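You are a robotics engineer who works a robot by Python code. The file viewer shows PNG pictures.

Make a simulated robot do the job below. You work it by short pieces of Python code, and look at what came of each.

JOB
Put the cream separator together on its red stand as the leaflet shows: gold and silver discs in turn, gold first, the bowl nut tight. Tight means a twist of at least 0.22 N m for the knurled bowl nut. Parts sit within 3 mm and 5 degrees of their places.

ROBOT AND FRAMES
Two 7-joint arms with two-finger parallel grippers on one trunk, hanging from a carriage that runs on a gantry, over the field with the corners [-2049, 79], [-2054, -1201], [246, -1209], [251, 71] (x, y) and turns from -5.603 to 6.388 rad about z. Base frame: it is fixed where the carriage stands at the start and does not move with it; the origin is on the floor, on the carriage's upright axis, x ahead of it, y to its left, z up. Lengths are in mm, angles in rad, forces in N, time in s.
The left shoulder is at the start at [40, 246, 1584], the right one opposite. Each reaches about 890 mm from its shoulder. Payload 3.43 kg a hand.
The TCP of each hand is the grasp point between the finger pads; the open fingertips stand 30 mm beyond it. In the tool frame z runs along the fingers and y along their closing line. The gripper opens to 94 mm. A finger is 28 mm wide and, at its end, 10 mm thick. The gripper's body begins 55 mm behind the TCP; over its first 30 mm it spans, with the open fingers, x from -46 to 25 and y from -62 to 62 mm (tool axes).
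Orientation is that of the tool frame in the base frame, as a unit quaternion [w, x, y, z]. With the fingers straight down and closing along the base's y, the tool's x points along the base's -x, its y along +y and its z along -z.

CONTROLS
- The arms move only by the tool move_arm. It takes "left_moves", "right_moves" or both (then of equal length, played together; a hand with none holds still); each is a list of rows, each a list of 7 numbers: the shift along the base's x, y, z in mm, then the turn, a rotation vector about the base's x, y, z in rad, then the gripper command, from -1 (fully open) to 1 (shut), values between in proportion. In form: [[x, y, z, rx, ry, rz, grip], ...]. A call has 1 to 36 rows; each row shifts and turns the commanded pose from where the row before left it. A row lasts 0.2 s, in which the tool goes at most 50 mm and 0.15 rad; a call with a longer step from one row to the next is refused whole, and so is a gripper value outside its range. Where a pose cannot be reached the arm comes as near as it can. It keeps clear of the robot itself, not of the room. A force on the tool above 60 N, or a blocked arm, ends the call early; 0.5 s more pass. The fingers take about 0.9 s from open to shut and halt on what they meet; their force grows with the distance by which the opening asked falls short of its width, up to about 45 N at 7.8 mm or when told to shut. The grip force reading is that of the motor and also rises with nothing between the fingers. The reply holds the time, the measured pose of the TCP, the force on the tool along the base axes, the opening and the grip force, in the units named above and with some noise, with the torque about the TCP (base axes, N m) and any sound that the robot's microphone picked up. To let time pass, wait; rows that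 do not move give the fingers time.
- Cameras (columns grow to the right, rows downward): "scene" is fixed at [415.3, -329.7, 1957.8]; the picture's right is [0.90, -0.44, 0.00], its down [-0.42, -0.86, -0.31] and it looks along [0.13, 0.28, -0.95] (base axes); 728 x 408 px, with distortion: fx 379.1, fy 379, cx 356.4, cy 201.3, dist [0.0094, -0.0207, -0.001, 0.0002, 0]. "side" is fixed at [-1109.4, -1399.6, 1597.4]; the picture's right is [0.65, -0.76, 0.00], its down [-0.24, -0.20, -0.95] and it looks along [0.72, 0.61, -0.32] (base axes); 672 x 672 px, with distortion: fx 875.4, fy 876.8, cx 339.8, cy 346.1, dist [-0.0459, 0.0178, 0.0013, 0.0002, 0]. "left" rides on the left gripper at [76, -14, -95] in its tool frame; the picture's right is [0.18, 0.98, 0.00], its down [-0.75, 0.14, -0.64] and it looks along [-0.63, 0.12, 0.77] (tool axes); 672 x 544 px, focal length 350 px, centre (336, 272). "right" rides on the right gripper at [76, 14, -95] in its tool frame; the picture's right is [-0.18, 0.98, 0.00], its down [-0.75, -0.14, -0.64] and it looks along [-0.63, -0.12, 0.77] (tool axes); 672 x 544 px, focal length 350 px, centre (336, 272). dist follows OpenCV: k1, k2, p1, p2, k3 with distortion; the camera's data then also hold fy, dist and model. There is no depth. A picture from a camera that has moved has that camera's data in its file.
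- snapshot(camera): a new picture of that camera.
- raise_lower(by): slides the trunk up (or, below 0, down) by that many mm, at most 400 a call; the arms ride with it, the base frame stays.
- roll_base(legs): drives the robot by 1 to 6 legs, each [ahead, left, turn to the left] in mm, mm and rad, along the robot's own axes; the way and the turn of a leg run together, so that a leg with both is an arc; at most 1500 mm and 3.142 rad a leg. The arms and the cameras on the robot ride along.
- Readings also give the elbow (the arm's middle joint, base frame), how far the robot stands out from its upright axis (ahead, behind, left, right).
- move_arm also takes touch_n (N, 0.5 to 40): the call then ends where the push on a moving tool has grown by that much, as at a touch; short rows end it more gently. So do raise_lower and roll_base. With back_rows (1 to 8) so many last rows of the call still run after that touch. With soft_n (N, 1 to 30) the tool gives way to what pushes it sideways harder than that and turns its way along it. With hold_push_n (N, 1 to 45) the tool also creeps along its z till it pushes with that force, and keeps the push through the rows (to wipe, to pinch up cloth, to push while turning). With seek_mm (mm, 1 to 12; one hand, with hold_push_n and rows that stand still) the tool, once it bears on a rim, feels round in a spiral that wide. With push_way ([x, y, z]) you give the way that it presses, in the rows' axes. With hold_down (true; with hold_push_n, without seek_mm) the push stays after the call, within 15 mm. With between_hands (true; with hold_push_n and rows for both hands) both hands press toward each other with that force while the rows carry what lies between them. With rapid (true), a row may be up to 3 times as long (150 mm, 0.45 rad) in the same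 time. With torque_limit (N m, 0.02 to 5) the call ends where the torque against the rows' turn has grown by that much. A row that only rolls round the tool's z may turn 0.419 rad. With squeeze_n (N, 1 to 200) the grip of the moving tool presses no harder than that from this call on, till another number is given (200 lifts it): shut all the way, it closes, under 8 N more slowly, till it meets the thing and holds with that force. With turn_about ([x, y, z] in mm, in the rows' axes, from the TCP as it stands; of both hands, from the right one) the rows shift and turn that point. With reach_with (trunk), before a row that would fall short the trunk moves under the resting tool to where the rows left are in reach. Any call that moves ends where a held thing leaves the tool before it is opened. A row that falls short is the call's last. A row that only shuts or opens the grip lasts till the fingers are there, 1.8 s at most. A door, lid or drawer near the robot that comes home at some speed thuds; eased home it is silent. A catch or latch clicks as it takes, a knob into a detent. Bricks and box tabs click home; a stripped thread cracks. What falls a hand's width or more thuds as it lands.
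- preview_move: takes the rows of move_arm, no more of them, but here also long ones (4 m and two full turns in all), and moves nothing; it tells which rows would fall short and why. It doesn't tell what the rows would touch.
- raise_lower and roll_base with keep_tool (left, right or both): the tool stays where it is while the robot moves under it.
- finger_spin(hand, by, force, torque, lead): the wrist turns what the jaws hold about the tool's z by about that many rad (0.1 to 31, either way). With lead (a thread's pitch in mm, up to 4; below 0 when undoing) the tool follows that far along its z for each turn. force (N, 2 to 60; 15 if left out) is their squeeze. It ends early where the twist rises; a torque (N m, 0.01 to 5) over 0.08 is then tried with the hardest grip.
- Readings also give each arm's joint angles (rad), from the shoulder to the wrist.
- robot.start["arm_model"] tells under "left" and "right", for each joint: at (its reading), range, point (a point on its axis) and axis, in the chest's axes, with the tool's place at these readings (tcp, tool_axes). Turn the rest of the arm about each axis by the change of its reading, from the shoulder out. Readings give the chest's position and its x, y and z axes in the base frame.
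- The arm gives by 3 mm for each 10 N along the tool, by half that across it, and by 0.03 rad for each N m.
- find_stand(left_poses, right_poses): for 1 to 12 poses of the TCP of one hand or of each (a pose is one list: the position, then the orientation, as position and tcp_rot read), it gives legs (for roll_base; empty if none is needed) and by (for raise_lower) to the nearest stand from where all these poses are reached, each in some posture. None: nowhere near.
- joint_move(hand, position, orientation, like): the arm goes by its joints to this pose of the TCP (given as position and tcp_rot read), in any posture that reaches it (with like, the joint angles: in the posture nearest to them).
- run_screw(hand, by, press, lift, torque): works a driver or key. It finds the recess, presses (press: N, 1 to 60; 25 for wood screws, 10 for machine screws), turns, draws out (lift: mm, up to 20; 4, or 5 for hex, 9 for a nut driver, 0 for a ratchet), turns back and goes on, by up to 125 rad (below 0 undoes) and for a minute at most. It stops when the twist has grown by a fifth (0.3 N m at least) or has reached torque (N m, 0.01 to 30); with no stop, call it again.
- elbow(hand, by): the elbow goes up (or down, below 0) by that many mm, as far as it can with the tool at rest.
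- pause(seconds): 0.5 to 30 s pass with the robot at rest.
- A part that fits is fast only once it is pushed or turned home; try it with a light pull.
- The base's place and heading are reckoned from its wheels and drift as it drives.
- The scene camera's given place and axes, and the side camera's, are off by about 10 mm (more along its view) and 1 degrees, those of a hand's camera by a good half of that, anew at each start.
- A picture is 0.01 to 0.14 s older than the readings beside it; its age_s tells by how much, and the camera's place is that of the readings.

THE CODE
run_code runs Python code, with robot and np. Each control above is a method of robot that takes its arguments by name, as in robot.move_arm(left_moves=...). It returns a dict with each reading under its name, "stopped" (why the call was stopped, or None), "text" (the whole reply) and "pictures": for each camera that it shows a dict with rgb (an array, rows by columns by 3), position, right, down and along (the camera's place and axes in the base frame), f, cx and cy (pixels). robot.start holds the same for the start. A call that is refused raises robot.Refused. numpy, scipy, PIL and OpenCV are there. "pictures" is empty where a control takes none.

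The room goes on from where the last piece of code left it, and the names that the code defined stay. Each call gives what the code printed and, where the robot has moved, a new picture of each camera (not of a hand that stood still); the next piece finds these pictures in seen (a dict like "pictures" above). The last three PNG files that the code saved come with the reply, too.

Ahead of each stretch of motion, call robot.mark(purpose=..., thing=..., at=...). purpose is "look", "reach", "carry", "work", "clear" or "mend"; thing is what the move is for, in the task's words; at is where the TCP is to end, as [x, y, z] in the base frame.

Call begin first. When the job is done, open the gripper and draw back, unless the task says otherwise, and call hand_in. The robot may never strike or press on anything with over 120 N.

Request:
begin()

```text
The code runs in /workdir/runs/start0.
time: 0.0
left_position: [545.6, 236.0, 1126.5]
left_tcp_rot: [0.0, -0.001, 1.0, 0.001]
left_force: [-0.1, -0.1, -0.7]
left_wrist_torque: [0.0, -0.01, 0.02]
left_gripper_width: 93.8
left_grasp_force: 0.0
left_joint angles: [0.351, -0.005, -0.03, 1.417, 0.028, -1.766, 0.002]
left_elbow: [187.3, 245.2, 1277.3]
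right_position: [554.0, -244.7, 1098.1]
right_tcp_rot: [0.0, 0.001, 1.0, 0.0]
right_force: [0.5, -0.5, -0.9]
right_wrist_torque: [-0.01, 0.01, -0.01]
right_gripper_width: 94.1
right_grasp_force: 0.0
right_joint angles: [0.374, -0.007, 0.047, 1.306, -0.215, -1.681, 0.173]
right_elbow: [193.6, -248.2, 1279.8]
trunk travel left (down, up): [-738.0, 43.0]
robot x, y, heading: [-0.2, -1.2, 0.0]
stands out: [600.0, 94.0, 304.0, 306.0]
chest position: [1.4, 0.7, 1584.3]
chest axes: [[1.0, 0.0, 0.0], [0.0, 1.0, 0.0], [0.0, 0.0, 1.0]]
at 0 s; pictures: scene, right, left, side
```

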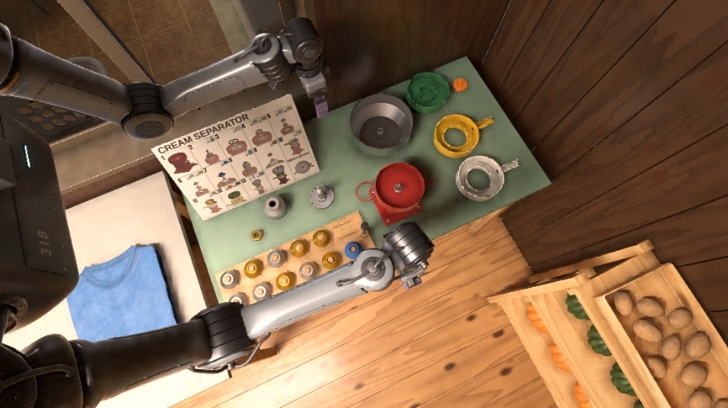

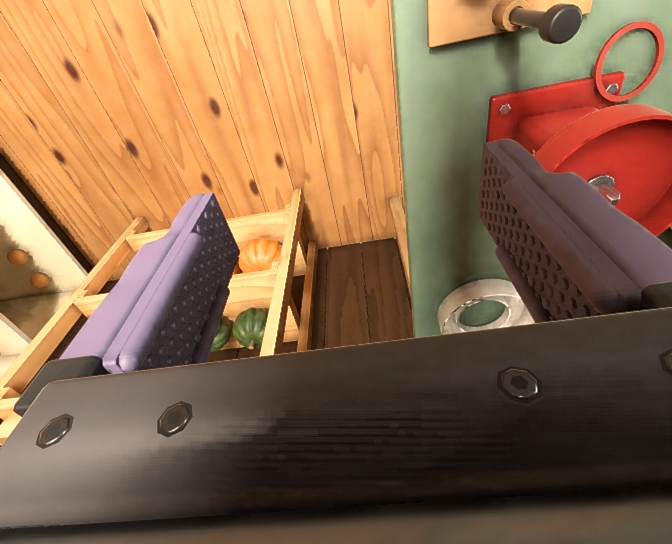

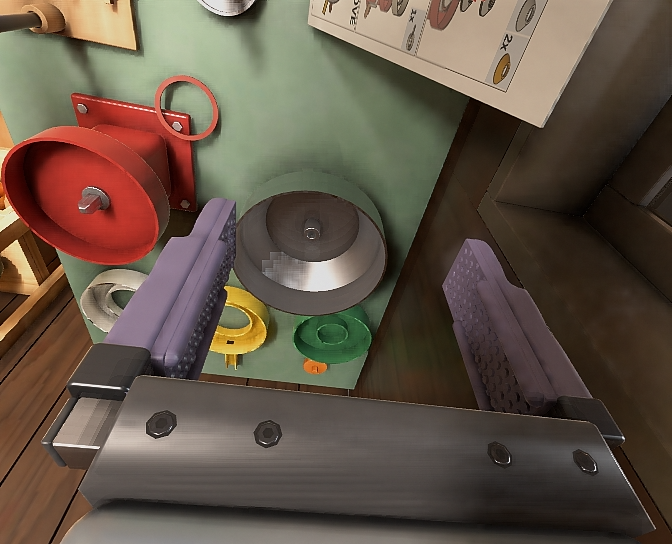

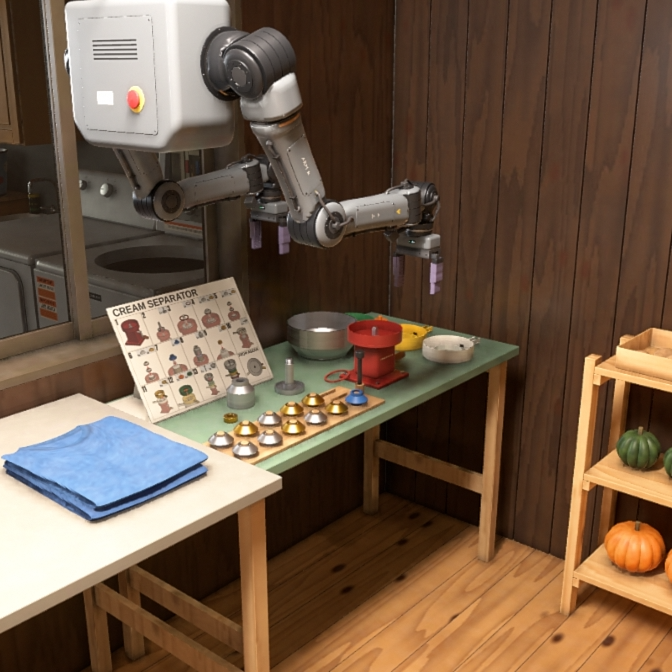

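```python
from PIL import Image
import cv2, json
print(robot.start.keys())
P=robot.start['pictures']
for k,v in P.items():
    print(k,{a:(b if a!='rgb' else b.shape) for a,b in v.items()})
print(robot.start['arm_model'])
def crop(img,x0,y0,x1,y1,s,name):
    im=Image.fromarray(img[y0:y1,x0:x1]).resize((int((x1-x0)*s),int((y1-y0)*s)),Image.LANCZOS); im.save(name)
crop(P['scene']['rgb'],140,80,340,230,6,'a.png')
crop(P['side']['rgb'],95,265,285,435,6,'b.png')
crop(P['scene']['rgb'],200,50,560,320,4,'c.png')
```

```text
dict_keys(['stopped', 'text', 'time', 'left_position', 'left_tcp_rot', 'left_force', 'left_wrist_torque', 'left_gripper_width', 'left_grasp_force', 'left_joint angles', 'left_elbow', 'right_position', 'right_tcp_rot', 'right_force', 'right_wrist_torque', 'right_gripper_width', 'right_grasp_force', 'right_joint angles', 'right_elbow', 'trunk travel left (down, up)', 'robot x, y, heading', 'stands out', 'chest position', 'chest axes', 'pictures', 'arm_model'])
scene {'position': array([ 415.3, -329.7, 1957.8]), 'right': array([ 0.8998, -0.4364,  0.    ]), 'down': array([-0.4152, -0.8561, -0.3076]), 'along': array([ 0.1342,  0.2768, -0.9515]), 'f': 379.1, 'cx': 356.4, 'cy': 201.3, 'fy': 379.0, 'dist': array([ 0.0094, -0.0207, -0.001 ,  0.0002,  0.    ]), 'model': 'radial', 'age_s': 0.039, 'rgb': (408, 728, 3)}
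right {'position': array([ 478.7, -229.3, 1193.2]), 'right': array([ 0.1834,  0.983 , -0.0026]), 'down': array([ 0.7546, -0.139 ,  0.6413]), 'along': array([ 0.6301, -0.1196, -0.7673]), 'f': 349.7, 'cx': 336.0, 'cy': 272.0, 'age_s': 0.03, 'rgb': (544, 672, 3)}
left {'position': array([ 468.9,  219.8, 1223.6]), 'right': array([-0.1838,  0.983 , -0.    ]), 'down': array([0.7539, 0.1409, 0.6418]), 'along': array([ 0.6308,  0.1178, -0.7669]), 'f': 349.7, 'cx': 336.0, 'cy': 272.0, 'age_s': 0.037, 'rgb': (544, 672, 3)}
side {'position': array([-1109.4, -1399.6,  1597.4]), 'right': array([ 0.648 , -0.7617,  0.    ]), 'down': array([-0.2401, -0.2042, -0.949 ]), 'along': array([ 0.7228,  0.615 , -0.3152]), 'f': 875.4, 'cx': 339.8, 'cy': 346.1, 'fy': 876.8, 'dist': array([-0.0459,  0.0178,  0.0013,  0.0002,  0.    ]), 'model': 'radial', 'age_s': 0.043, 'rgb': (672, 672, 3)}
{'left': {'at': [0.34994, -0.00506, -0.02932, 1.41651, 0.02723, -1.76645, 0.00262], 'range': [[-1.15192, 2.96706], [-0.40143, 2.56563], [-2.56563, 2.56563], [0.03491, 2.51327], [-1.46608, 1.46608], [-2.00713, 2.00713], [-3.00197, 3.00197]], 'point': [[40.0, 173.2, 0.0], [40.0, 246.2, 0.0], [74.8, 245.7, -95.5], [185.5, 243.6, -307.5], [469.1, 235.1, -283.2], [545.8, 234.9, -268.0], [545.8, 234.9, -323.0]], 'axis': [[0.0, -1.0, 0.0], [0.9394, 0.0, 0.3428], [-0.3428, 0.005, 0.9394], [-0.0292, -0.9996, -0.0053], [-0.1944, 0.0005, 0.9809], [-0.0025, -1.0, 0.0], [0.0, 0.0, 1.0]], 'slides': [False, False, False, False, False, False, False], 'tcp': [545.8, 234.9, -458.0], 'tool_axes': [[-1.0, -0.0001, 0.0], [-0.0001, 1.0, 0.0], [0.0, 0.0, -1.0]]}, 'right': {'at': [0.3728, -0.00628, 0.04643, 1.30638, -0.21502, -1.68093, 0.17279], 'range': [[-1.15192, 2.96706], [-0.40143, 2.56563], [-2.56563, 2.56563], [0.03491, 2.51327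], [-1.46608, 1.46608], [-2.00713, 2.00713], [-3.00197, 3.00197]], 'point': [[40.0, -173.2, 0.0], [40.0, -246.2, 0.0], [77.0, -245.5, -94.6], [192.5, -245.5, -304.1], [477.0, -257.1, -304.8], [553.6, -243.8, -296.2], [553.6, -243.8, -351.2]], 'axis': [[0.0, -1.0, 0.0], [-0.9313, 0.0, -0.3643], [0.3643, 0.0063, -0.9313], [-0.0409, -0.9989, -0.0228], [0.1084, 0.0182, -0.9939], [0.172, -0.9851, 0.0007], [0.0002, -0.0007, -1.0]], 'slides': [False, False, False, False, False, False, False], 'tcp': [553.6, -243.9, -486.2], 'tool_axes': [[-1.0, 0.0, -0.0002], [0.0, 1.0, -0.0007], [0.0002, -0.0007, -1.0]]}}
at 0 s; pictures: a.png, b.png, c.png
```

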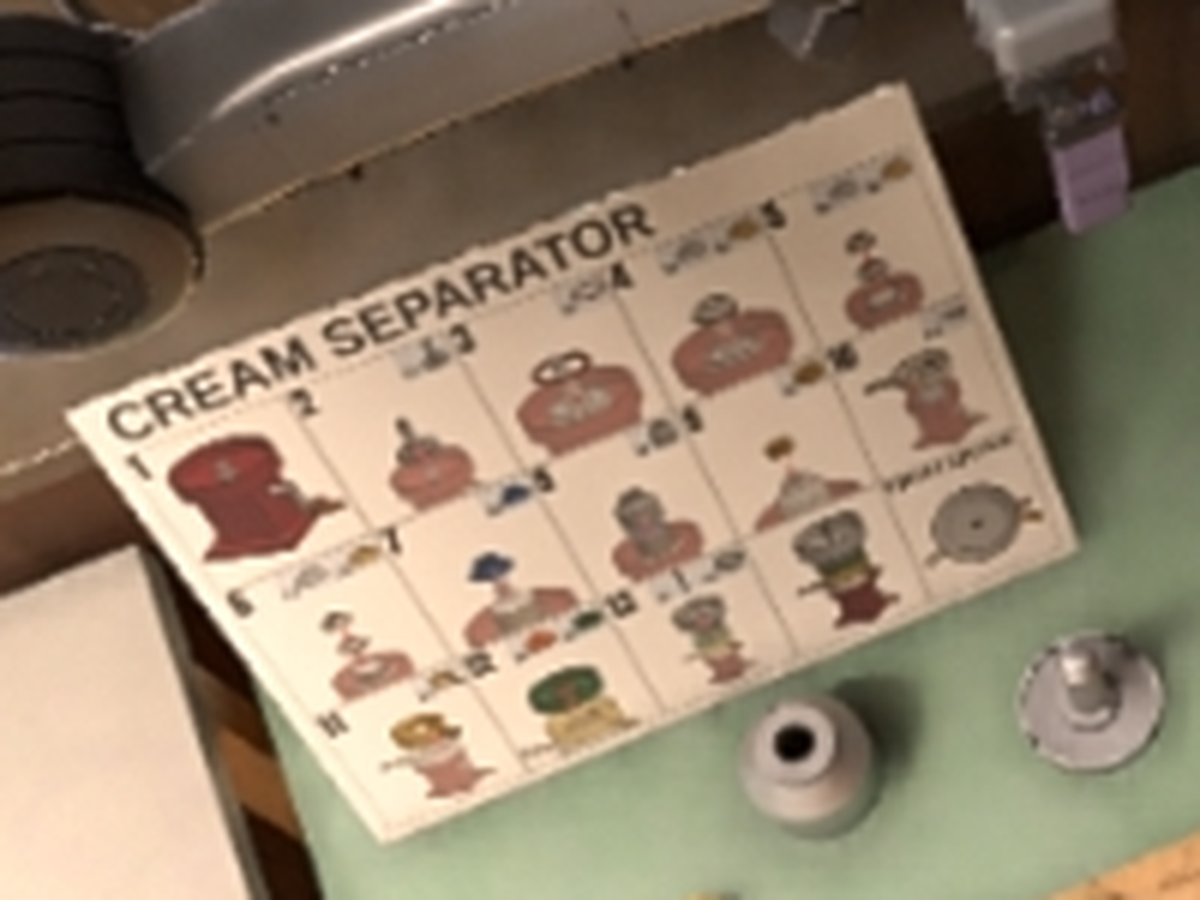

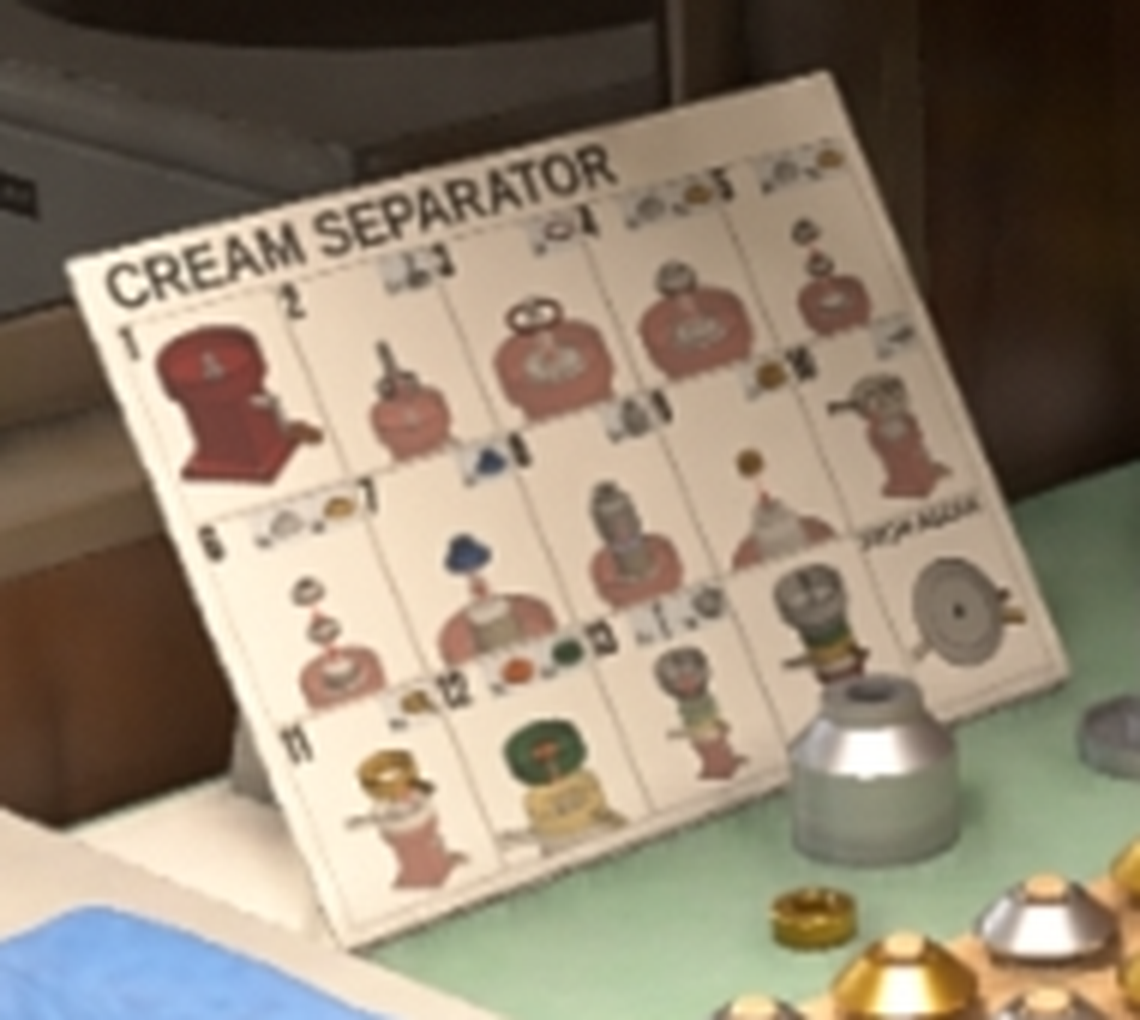

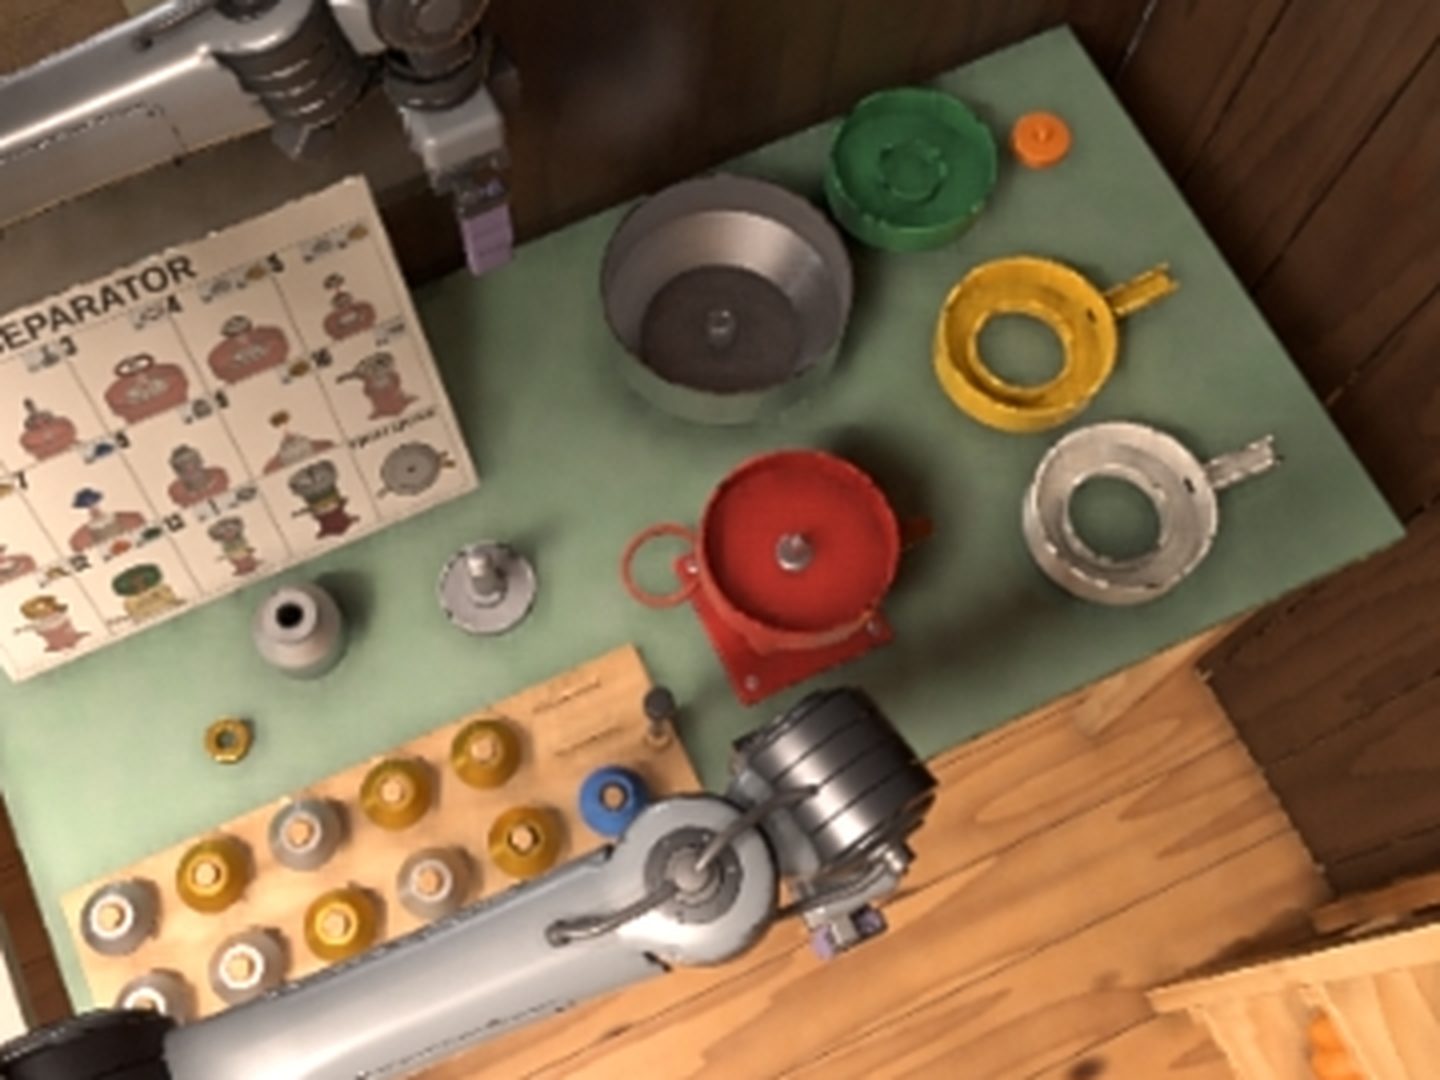

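```python
crop(P['side']['rgb'],195,300,525,475,4.5,'a.png')
crop(P['left']['rgb'],0,0,400,400,3.5,'b.png')
crop(P['right']['rgb'],400,0,672,340,4,'c.png')
```

```text
at 0 s; pictures: a.png, b.png, c.png
```

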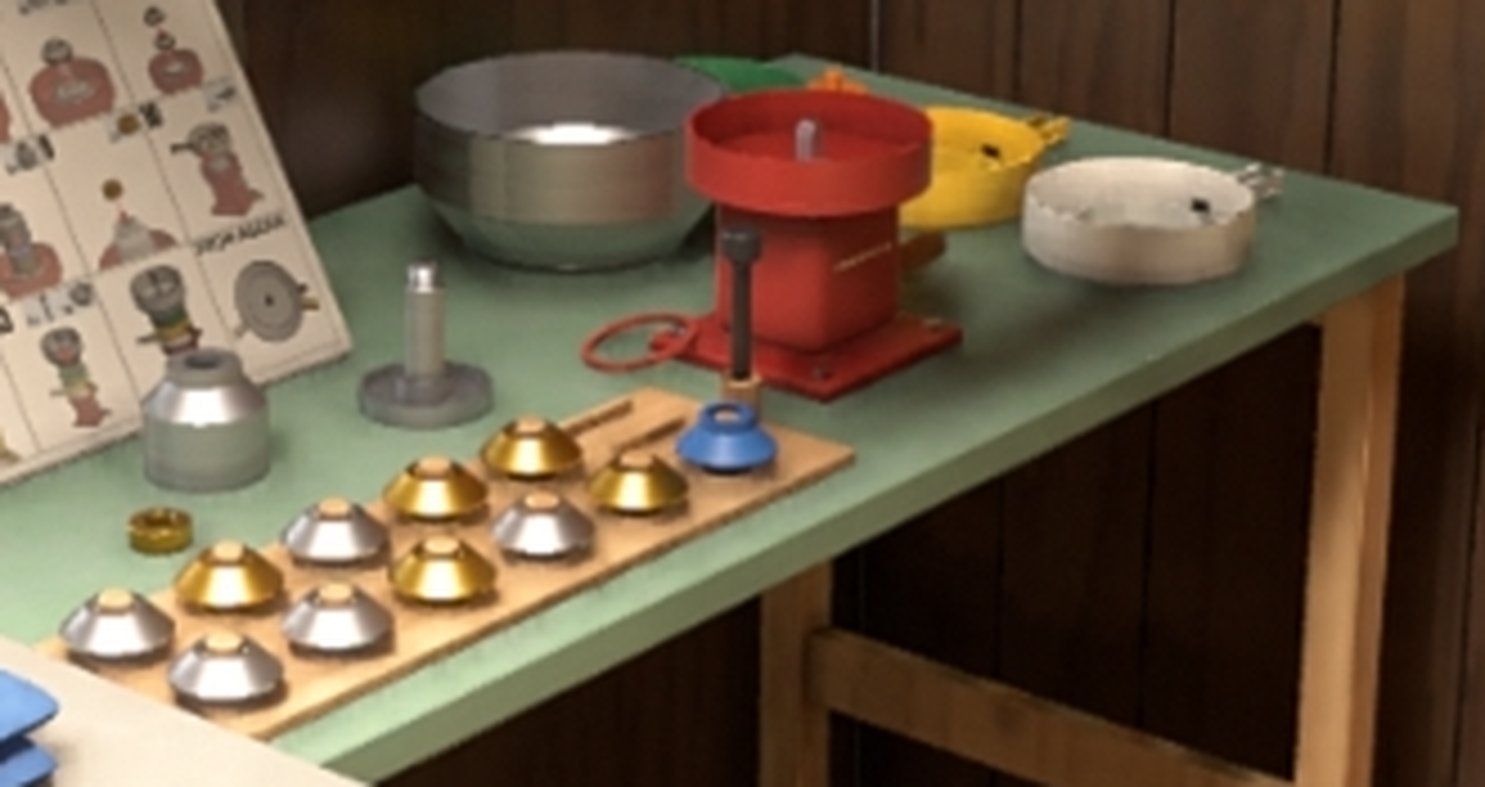

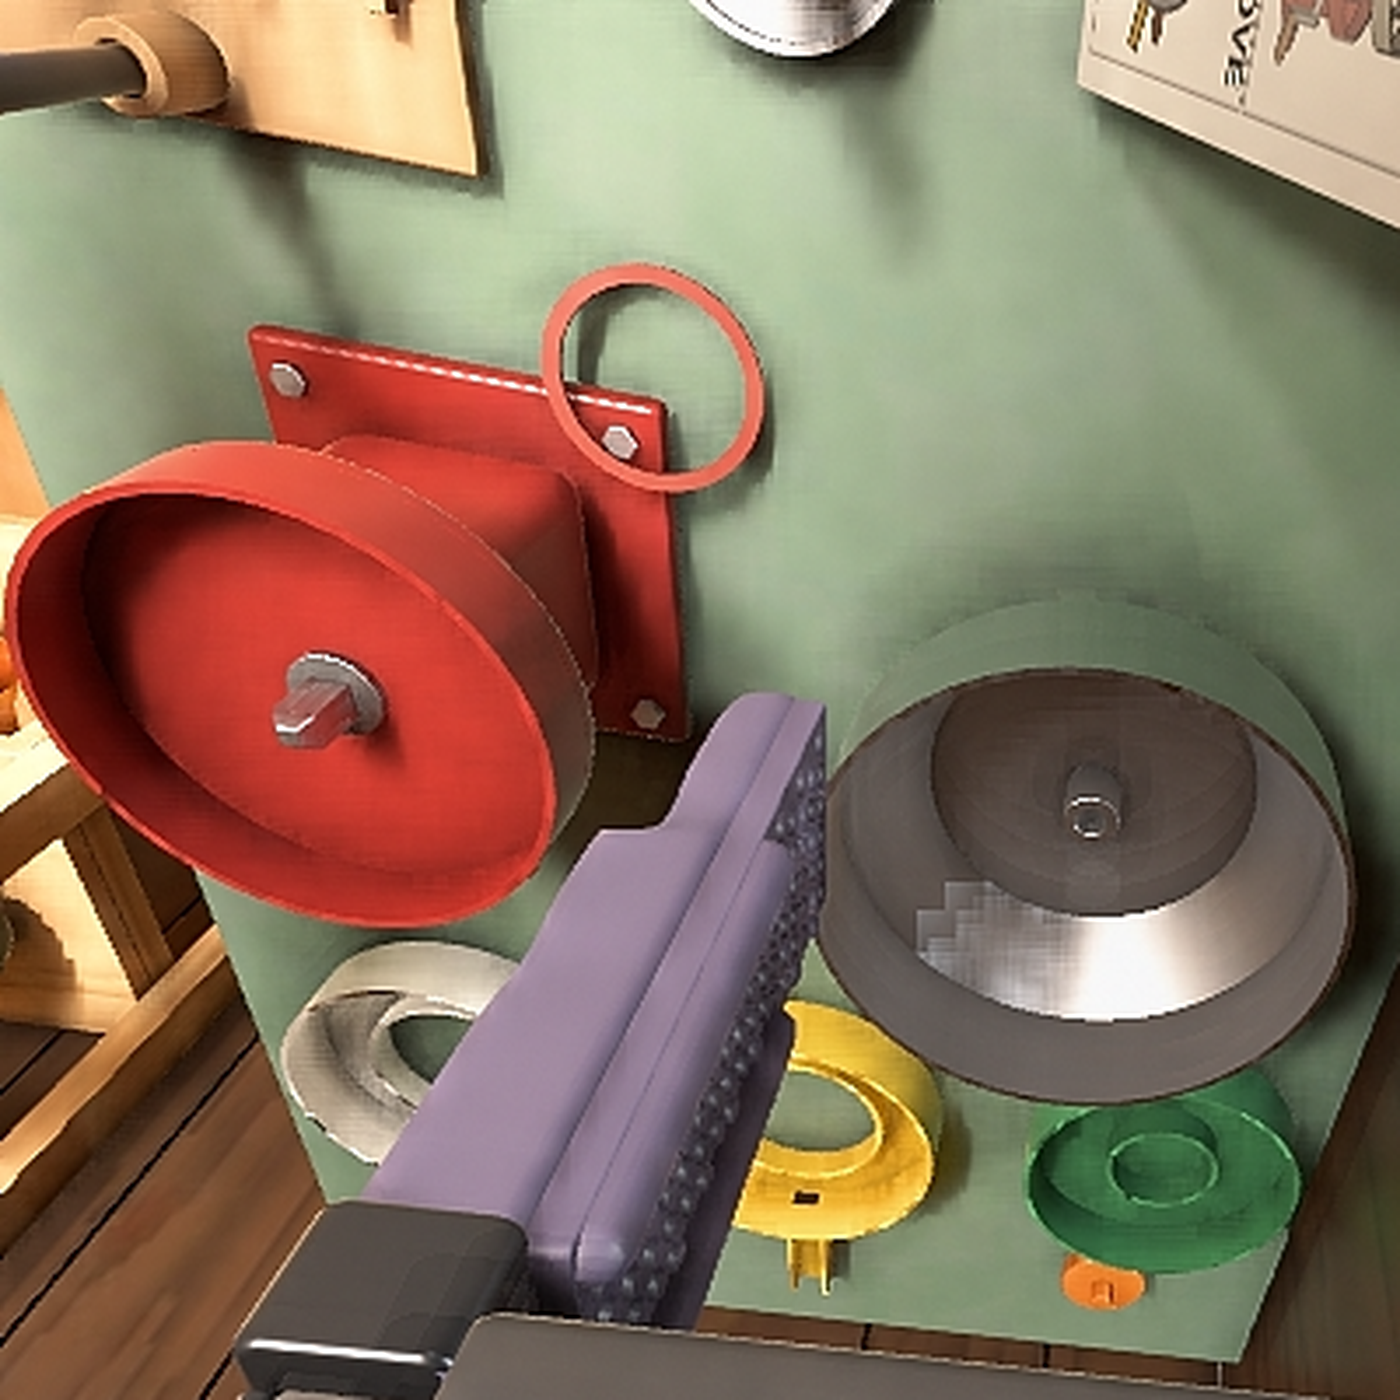

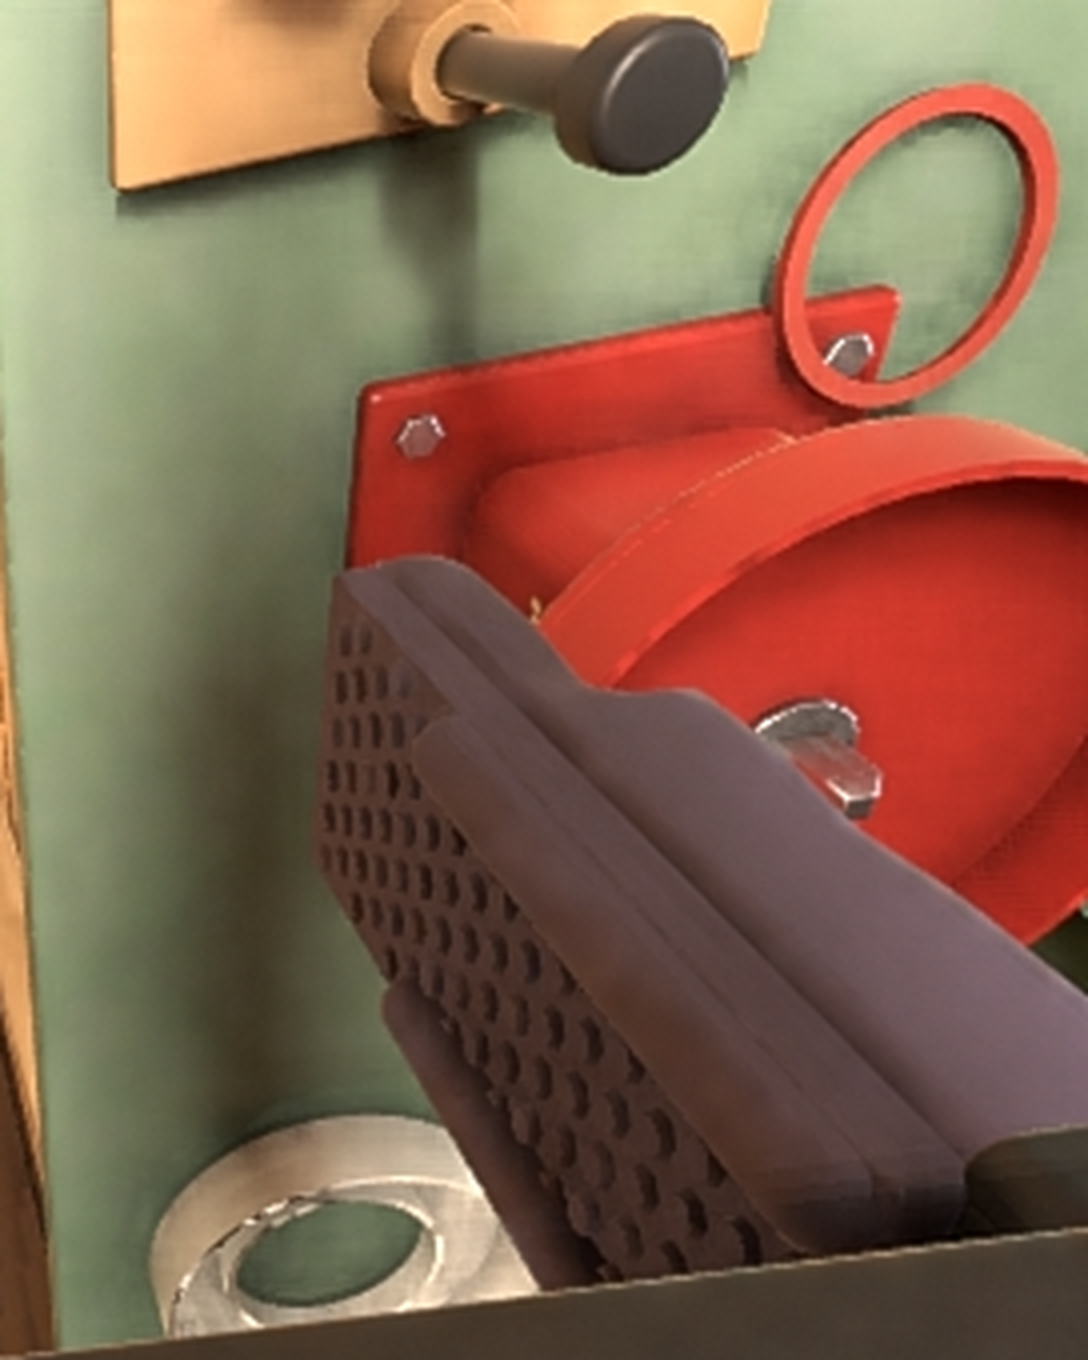

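```python
from scipy.spatial.transform import Rotation as Rot
from scipy.optimize import least_squares
np.set_printoptions(precision=2,suppress=True,linewidth=160)
def camR(c): return np.array([c['right'],c['down'],c['along']],float)
def Kof(c): return np.array([[c['f'],0,c['cx']],[0,c.get('fy',c['f']),c['cy']],[0,0,1.]])
def proj(c,X):
    X=np.atleast_2d(np.array(X,float)); Y=(X-c['position'])@camR(c).T
    x=Y[:,0]/Y[:,2]; y=Y[:,1]/Y[:,2]
    if 'dist' in c:
        k1,k2,p1,p2,k3=c['dist']; r2=x*x+y*y; d=1+k1*r2+k2*r2**2+k3*r2**3
        x,y=x*d+2*p1*x*y+p2*(r2+2*x*x), y*d+p1*(r2+2*y*y)+2*p2*x*y
    return np.c_[c['f']*x+c['cx'],c.get('fy',c['f'])*y+c['cy']]
def ray(c,uv):
    p=cv2.undistortPoints(np.array([[uv]],float),Kof(c),np.array(c.get('dist',np.zeros(5)),float))[0,0]
    d=camR(c).T@np.array([p[0],p[1],1]); return d/np.linalg.norm(d)
def onz(c,uv,z):
    d=ray(c,uv); return c['position']+d*(z-c['position'][2])/d[2]
def tri(obs):
    A=np.zeros((3,3));b=np.zeros(3)
    for c,uv in obs:
        d=ray(c,uv);M=np.eye(3)-np.outer(d,d);A+=M;b+=M@c['position']
    X=np.linalg.solve(A,b)
    r=least_squares(lambda X:np.concatenate([proj(c,X)[0]-uv for c,uv in obs]),X)
    return r.x,r.fun
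S,D,L,R=P['scene'],P['side'],P['left'],P['right']
sc=lambda x,y:(200+x/4-.5,50+y/4-.5)
sd=lambda x,y:(195+x/4.5-.5,300+y/4.5-.5)
lf=lambda x,y:(x/3.5-.5,y/3.5-.5)
rt=lambda x,y:(400+x/4-.5,y/4-.5)
pts={'bolt1':[(S,sc(751,683)),(D,sd(821,372)),(L,lf(288,380)),(R,rt(420,437))],
'bolt2':[(S,sc(692,567)),(L,lf(620,442)),(R,rt(850,354))],
'bolt1LR':[(L,lf(288,380)),(R,rt(420,437))],
'bolt2LR':[(L,lf(620,442)),(R,rt(850,354))],
'spin':[(L,lf(291,728)),(R,rt(860,792))],
'boardc':[(L,lf(478,174)),(S,sc(635,646)),(D,sd(662,388))],
'tabc':[(S,sc(1405,535)),(D,sd(1457,208))],
'tabc2':[(S,sc(1067,25)),(D,sd(797,55)),(L,lf(1241,1360))],
'tube':[(S,sc(480,558)),(D,sd(423,266))],
'hood':[(S,sc(290,613)),(D,sd(202,358))],
'nut':[(S,sc(228,739)),(D,sd(160,517))],
'plug':[(S,sc(657,701)),(D,sd(741,234)),(R,rt(660,95))],
'float':[(S,sc(1043,131)),(D,sd(833,71)),(L,lf(1103,1298))],
'd1':[(S,sc(110,914)),(D,sd(116,598))],
'd5':[(S,sc(483,749)),(D,sd(532,426))],
'blue':[(S,sc(613,797)),(D,sd(729,414))],
}
for k,o in pts.items():
    X,r=tri(o);print(k,X,r)
ls=lambda x,y:(140+x/6-.5,80+y/6-.5)
ld=lambda x,y:(95+x/6-.5,265+y/6-.5)
for k,a,b in [('TL',(66,412),(66,263)),('TR',(902,84),(828,71)),('BR',(1078,548),(1070,680)),('BL',(384,842),(345,948))]:
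    print(k,*tri([(S,ls(*a)),(D,ld(*b))]))
```

```text
bolt1 [634.68 -60.07 765.64] [-6.44 -5.24  3.83  0.2   1.48 -8.41  0.34  8.24]
bolt2 [632.55  51.89 770.45] [-7.42 -5.43  1.02 -8.86 -0.24  8.92]
bolt1LR [634.29 -59.26 766.77] [ 1.58 -8.37  1.46  8.05]
bolt2LR [631.83  53.04 771.19] [ 1.72 -9.1   1.49  8.19]
spin [686.06  -2.19 900.83] [ 1.47 -8.41  1.01  7.74]
boardc [570.44   6.81 754.79] [-0.18 -0.42 -4.04 -4.42  4.64  1.19]
tabc [1186.2  -190.03  762.04] [-6.67 -3.35  7.06 -1.35]
tabc2 [1211.14  400.12  747.87] [-6.39 -6.19  6.29  0.36 -1.36 -1.59]
tube [473.77 104.29 834.05] [-6.42 -3.58  5.97  1.62]
hood [321.06 134.87 812.14] [-6.01 -3.42  5.31  1.88]
nut [231.73  77.96 759.75] [-6.03 -3.43  5.05  1.76]
plug [533.1  -72.7  883.61] [-9.45 -2.44  1.71 -0.65 -0.91  1.08]
float [1113.43  290.65  777.57] [-6.06 -6.24  6.27  0.4  -1.2  -1.51]
d1 [106.62 -22.07 783.98] [-5.22 -2.97  4.28  1.52]
d5 [415.36 -28.91 786.91] [-5.39 -2.97  4.8   1.01]
blue [ 490.76 -109.71  793.09] [-5.38 -2.92  4.91  0.64]
TL [  91.46  355.31 1002.61] [-6.39 -3.86  6.02  4.19]
TR [ 507.69  343.99 1008.47] [-6.05 -3.5   6.34  2.87]
BR [505.23 197.5  748.56] [-5.99 -3.36  5.32  1.55]
BL [ 90.05 204.28 747.94] [-5.96 -3.47  4.79  2.29]
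at 0 s; pictures: none, as the robot has not moved
```

```python
Image.fromarray(S['rgb']).resize((728*2,408*2),Image.LANCZOS).save('a.png')
Image.fromarray(D['rgb']).resize((672*2,672*2),Image.LANCZOS).save('b.png')
for k,uv,z in [('white',sc(1122,503),788),('yellow',sc(1025,334),788),('green',sc(913,156),788),('tank',sc(727,282),835),('stand',sc(798,541),895),('float',sc(1042,140),760)]:
    print(k,onz(S,uv,z))
print('beige far corner',*tri([(S,(163,171)),(D,(90,395))]))
print('beige near corner', [onz(D,(281,479),z) for z in (800,850,900)])
print('shelf',*tri([(S,(492,299)),(D,(592,357))]))
```

```text
white [988.25 -86.59 788.  ]
yellow [995.39  83.55 788.  ]
green [995.5 281.1 788. ]
tank [772.95 217.59 835.  ]
stand [702.39 -29.31 895.  ]
float [1124.42  258.77  760.  ]
beige far corner [ 41.18 396.06 787.34] [-2.67 -1.6   2.18  1.35]
beige near corner [array([   7.  , -296.35,  800.  ]), array([ -63.  , -365.53,  850.  ]), array([-133.  , -434.71,  900.  ])]
shelf [ 829.08 -493.56  865.16] [ 24.79  12.22 -26.5    6.93]
at 0 s; pictures: a.png, b.png
```

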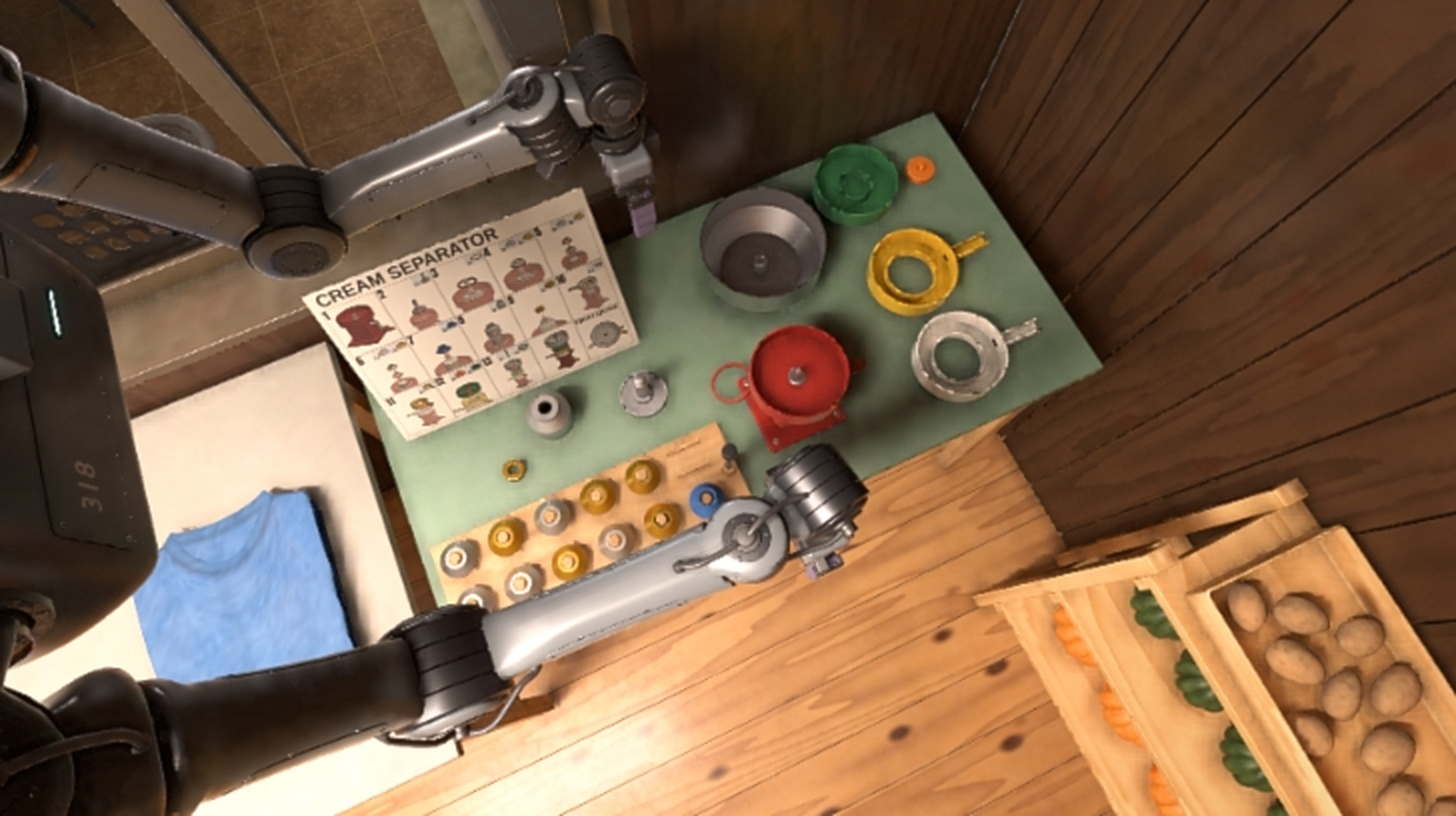

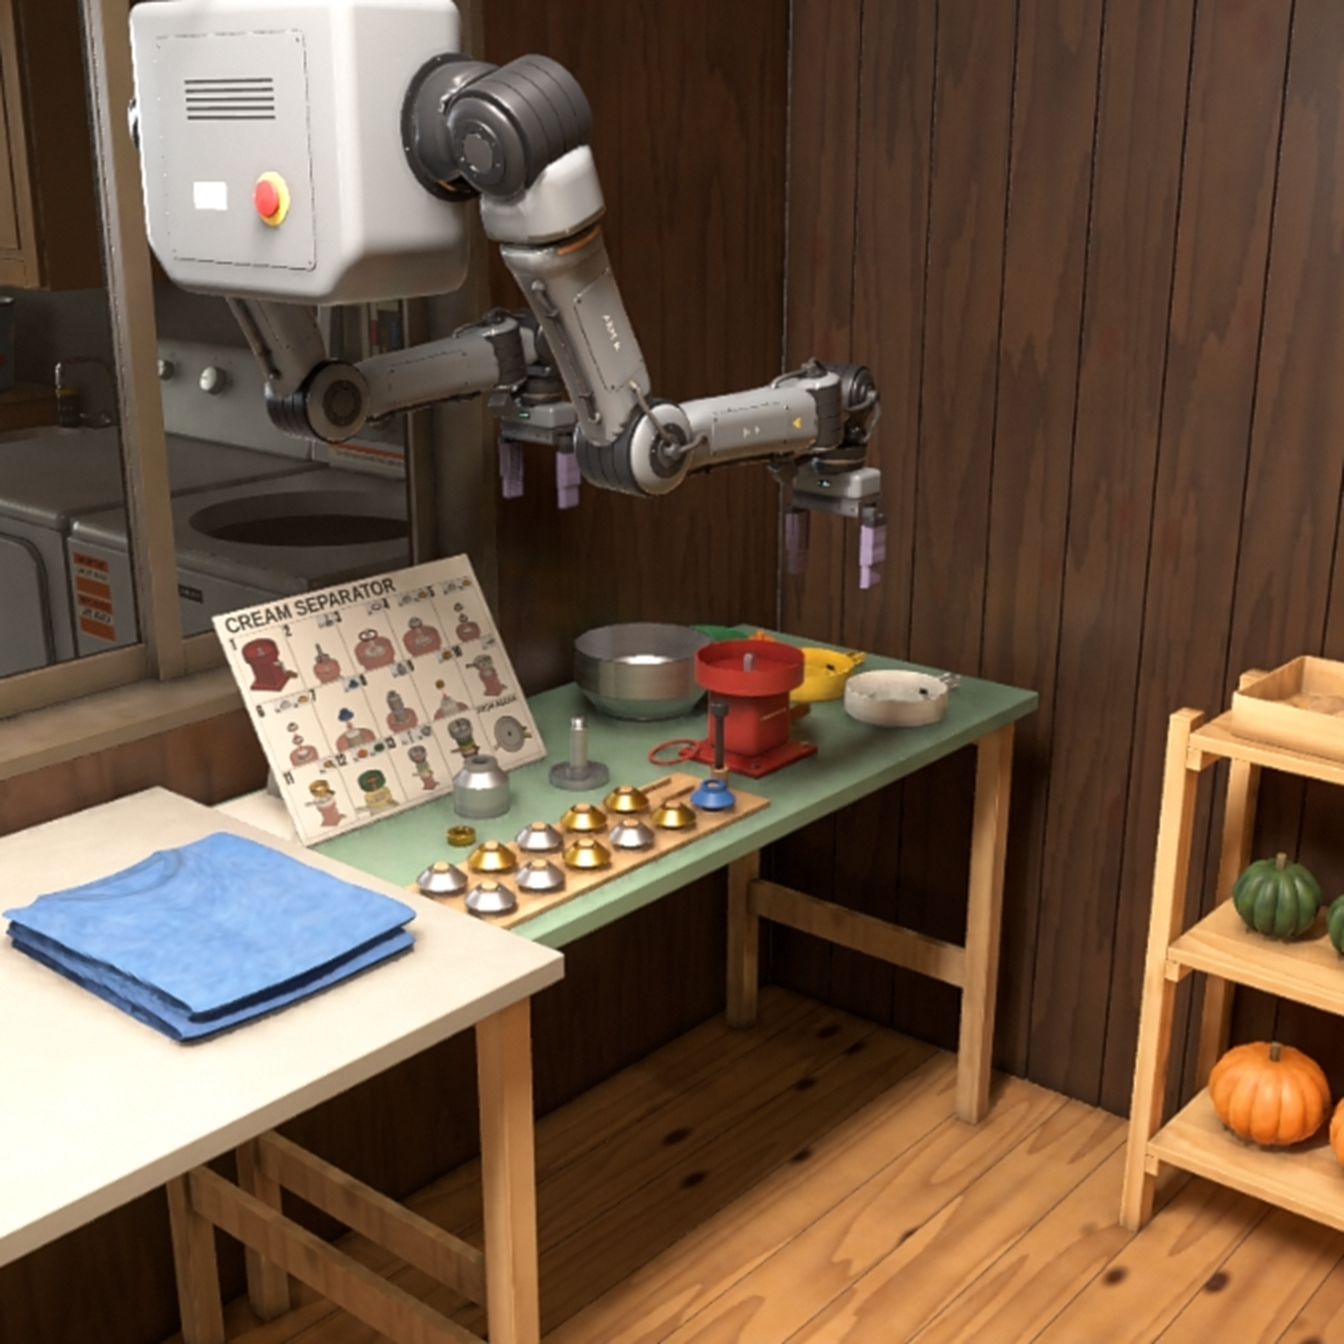

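```python
def adj(c,p):
    c=dict(c); Rm=Rot.from_rotvec(p[3:6]).as_matrix()
    c['position']=np.array(c['position'])+p[:3]
    for k in ('right','down','along'): c[k]=Rm@np.array(c[k])
    return c
cams={'S':S,'D':D,'L':L,'R':R}
def nm(c): return [k for k,v in cams.items() if v is c][0]
O={k:[(nm(c),uv) for c,uv in o] for k,o in pts.items() if not k.endswith('LR')}
O['spin'].append(('D',sd(807,122))); O['spin'].append(('S',sc(790,541)))
O['boardf']=[('R',rt(118,188)),('D',sd(855,455))]
O['plate1']=[('L',lf(252,329)),('R',rt(364,388)),('S',sc(747,703))]
O['plate2']=[('L',lf(663,402)),('R',rt(893,288))]
O['bolt3']=[('L',lf(648,716))]
del O['bolt3']
for k,a,b in [('TL',(66,412),(66,263)),('TR',(902,84),(828,71)),('BR',(1078,548),(1070,680)),('BL',(384,842),(345,948))]:
    O[k]=[('S',ls(*a)),('D',ld(*b))]
O['BR'].append(('L',lf(1079,84))); O['TR'].append(('L',(543,127)))
O['tank']=[('S',sc(721,321)),('L',lf(1091,816))]
keys=list(O)
X0=np.array([tri([(cams[c],uv) for c,uv in O[k]])[0] for k in keys])
def res(x):
    cs={k:adj(c,x[6*i:6*i+6]) for i,(k,c) in enumerate(cams.items())}
    X=x[24:].reshape(-1,3); r=[]
    for j,k in enumerate(keys):
        for c,uv in O[k]: r+=list((proj(cs[c],X[j])[0]-uv)/0.6)
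    for i,k in enumerate(cams):
        s=1 if k in 'SD' else .5
        r+=list(x[6*i:6*i+3]/(8*s))+list(x[6*i+3:6*i+6]/(0.012*s))
    return np.array(r)
r=least_squares(res,np.r_[np.zeros(24),X0.ravel()],loss='soft_l1')
print(r.x[:24].reshape(4,6)*[1,1,1,57.3,57.3,57.3]); print(np.sqrt(np.mean(r.fun**2)))
for k,X in zip(keys,r.x[24:].reshape(-1,3)): print(k,X)
C0={k:adj(c,r.x[6*i:6*i+6]) for i,(k,c) in enumerate(cams.items())}
AM=robot.start['arm_model']
def fk(h,q):
    m=AM[h]; T=np.eye(4); ptsj=[]
    for i in range(7):
        a=np.array(m['axis'][i]);a=a/np.linalg.norm(a);p=np.array(m['point'][i])
        ptsj.append(T[:3,:3]@p+T[:3,3])
        Rm=Rot.from_rotvec(a*(q[i]-m['at'][i])).as_matrix(); A=np.eye(4);A[:3,:3]=Rm;A[:3,3]=p-Rm@p;T=T@A
    return T[:3,:3]@np.array(m['tcp'])+T[:3,3], T[:3,:3]@np.array(m['tool_axes']).T, ptsj
R0=np.diag([-1.,1,-1])
def Rz(a): return Rot.from_rotvec([0,0,a]).as_matrix()
def ik(h,p,Rt,q0):
    rg=np.array(AM[h]['range']); q0=np.clip(q0,rg[:,0]+1e-3,rg[:,1]-1e-3)
    def f(q):
        a,b,_=fk(h,q); return np.r_[a-p,200*Rot.from_matrix(b@Rt.T).as_rotvec(),(q-q0)*np.array([1,1,1,1,1,1,.3])]
    s=least_squares(f,q0,bounds=(rg[:,0],rg[:,1])); return s.x,np.linalg.norm(s.fun[:6])
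def test(h,bx,by,hd,cz,poses):
    q=np.array(AM[h]['at']); print(h,bx,by,hd,cz)
    for n,p,yaw in poses:
        Rb=Rz(np.radians(hd)); pl=Rb.T@(np.array(p)-[bx,by,cz]); Rt=Rb.T@Rz(np.radians(yaw))@R0
        q,e=ik(h,pl,Rt,q); el=Rb@fk(h,q)[2][3]+[bx,by,cz]
        print('  ',n,q,'err %.1f'%e,'elbow',el.round())
ph1=[('base',(474,104,830),90),('stand',(686,0,1030),90),('standlow',(686,0,900),90),('d1',(106,-22,790),90),('d1up',(106,-22,880),90),('stand',(686,0,1030),90),('d2',(106,-105,790),90),('hood',(321,135,810),90),('nut',(231,78,780),90)]
test('left',246,-480,0,1380,ph1)
test('left',246,-430,25,1380,ph1)
test('right',246,-430,85,1380,ph1)
```

```text
[[  0.82   0.01   8.48   0.77   0.5    1.1 ]
 [ -0.53   3.82   1.4   -0.13  -0.1   -0.3 ]
 [-10.26  -1.33  -0.13   0.02  -0.03  -0.12]
 [  9.     0.4   -1.84   0.01  -0.14   0.01]]
0.6190204546111115
bolt1 [633.01 -63.32 769.82]
bolt2 [632.45  48.41 771.25]
spin [685.2   -7.13 901.96]
boardc [559.27   8.26 761.43]
tabc [1193.21 -177.28  755.73]
tabc2 [1198.7   399.81  753.76]
tube [468.95 104.86 841.12]
hood [315.26 132.55 821.03]
nut [226.33  74.42 768.74]
plug [542.44 -71.45 881.29]
float [1101.52  290.49  782.85]
d1 [101.58 -26.65 792.83]
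d5 [412.2  -28.26 792.44]
blue [ 489.17 -107.28  796.74]
boardf [ 558.9  -144.31  760.36]
plate1 [620.75 -76.57 760.53]
plate2 [620.09  61.1  761.27]
TL [  81.8   346.55 1017.78]
TR [ 500.42  345.29 1019.14]
BR [500.53 195.38 757.45]
BL [ 82.94 196.45 760.37]
tank [747.94 234.91 790.06]
left 246 -480 0 1380
   base [-0.01 -0.01  1.    1.61  0.29 -1.6   0.29] err 0.0 elbow [ 298. -210. 1041.]
   stand [ 0.24  0.14  0.51  1.8   0.   -2.01  1.04] err 17.1 elbow [ 391. -172. 1063.]
   standlow [ 0.18  0.11  0.52  1.54  0.   -1.75  1.04] err 0.0 elbow [ 374. -182. 1056.]
   d1 [ 0.22 -0.24  2.28  1.79  0.14 -1.47 -0.83] err 0.0 elbow [ 339. -291. 1049.]
   d1up [ 0.2  -0.28  2.25  2.05  0.12 -1.71 -0.77] err 0.0 elbow [ 333. -304. 1050.]
   stand [ 0.24  0.14  0.51  1.8  -0.   -2.01  1.04] err 17.1 elbow [ 392. -172. 1063.]
   d2 [ 0.41 -0.27  2.56  1.9   0.12 -1.42 -1.06] err 0.0 elbow [ 395. -306. 1066.]
   hood [-0.01 -0.06  1.48  1.61  0.01 -1.55  0.09] err 0.0 elbow [ 287. -224. 1040.]
   nut [ 0.04 -0.2   1.75  1.66  0.01 -1.46 -0.18] err 0.0 elbow [ 293. -272. 1042.]
left 246 -430 25 1380
   base [ 0.07  0.03  0.31  1.52  0.15 -1.59  0.67] err 0.0 elbow [ 218. -151. 1044.]
   stand [ 0.53 -0.04 -0.08  1.45  0.02 -1.98  1.2 ] err 0.0 elbow [ 364. -119. 1104.]
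   standlow [ 0.46 -0.04 -0.07  1.19  0.02 -1.65  1.2 ] err 0.0 elbow [ 346. -127. 1091.]
   d1 [ 0.43 -0.4   1.86  1.9   1.08 -1.22 -1.76] err 0.0 elbow [ 339. -231. 1083.]
   d1up [ 0.93  0.06  2.27  2.17  1.47 -0.88 -2.86] err 0.0 elbow [ 394.  -41. 1163.]
   stand [ 1.9  -0.4   2.57  1.35  0.79  0.47 -1.42] err 5.0 elbow [ 508. -165. 1458.]
   d2 [ 0.86 -0.17  2.57  2.03  0.76 -1.08 -2.2 ] err 0.0 elbow [ 411. -125. 1141.]
   hood [ 1.17 -0.09  2.13  1.57  0.97 -0.4  -1.91] err 0.0 elbow [ 458.  -65. 1232.]
   nut [ 1.06 -0.07  2.25  1.7   0.91 -0.6  -2.05] err 0.0 elbow [ 436.  -68. 1195.]
right 246 -430 85 1380
   base [ 0.4  -0.03 -0.11  1.1  -0.2  -1.49  0.22] err 0.0 elbow [ 496. -252. 1080.]
   stand [ 0.23  0.08  0.34  1.84 -0.   -2.01 -0.43] err 18.9 elbow [ 542. -310. 1059.]
   standlow [ 0.17  0.06  0.34  1.57  0.   -1.76 -0.44] err 0.0 elbow [ 534. -327. 1053.]
   d1 [ 0.5  -0.4  -0.85  0.64 -0.4  -1.22  1.2 ] err 1.0 elbow [ 355. -236. 1124.]
   d1up [ 0.39 -0.37 -0.73  1.04 -0.51 -1.56  1.23] err 0.0 elbow [ 365. -262. 1103.]
   stand [ 0.23  0.08  0.34  1.84 -0.   -2.01 -0.43] err 18.9 elbow [ 542. -310. 1059.]
   d2 [ 0.19 -0.29 -0.96  1.05  0.04 -1.4   0.86] err 0.0 elbow [ 380. -324. 1072.]
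   hood [ 0.65 -0.23 -0.33  0.59 -0.06 -1.27  0.36] err 0.0 elbow [ 426. -184. 1137.]
   nut [ 0.57 -0.34 -0.49  0.55 -0.02 -1.2   0.52] err 0.0 elbow [ 386. -208. 1130.]
at 0 s; pictures: none, as the robot has not moved
```

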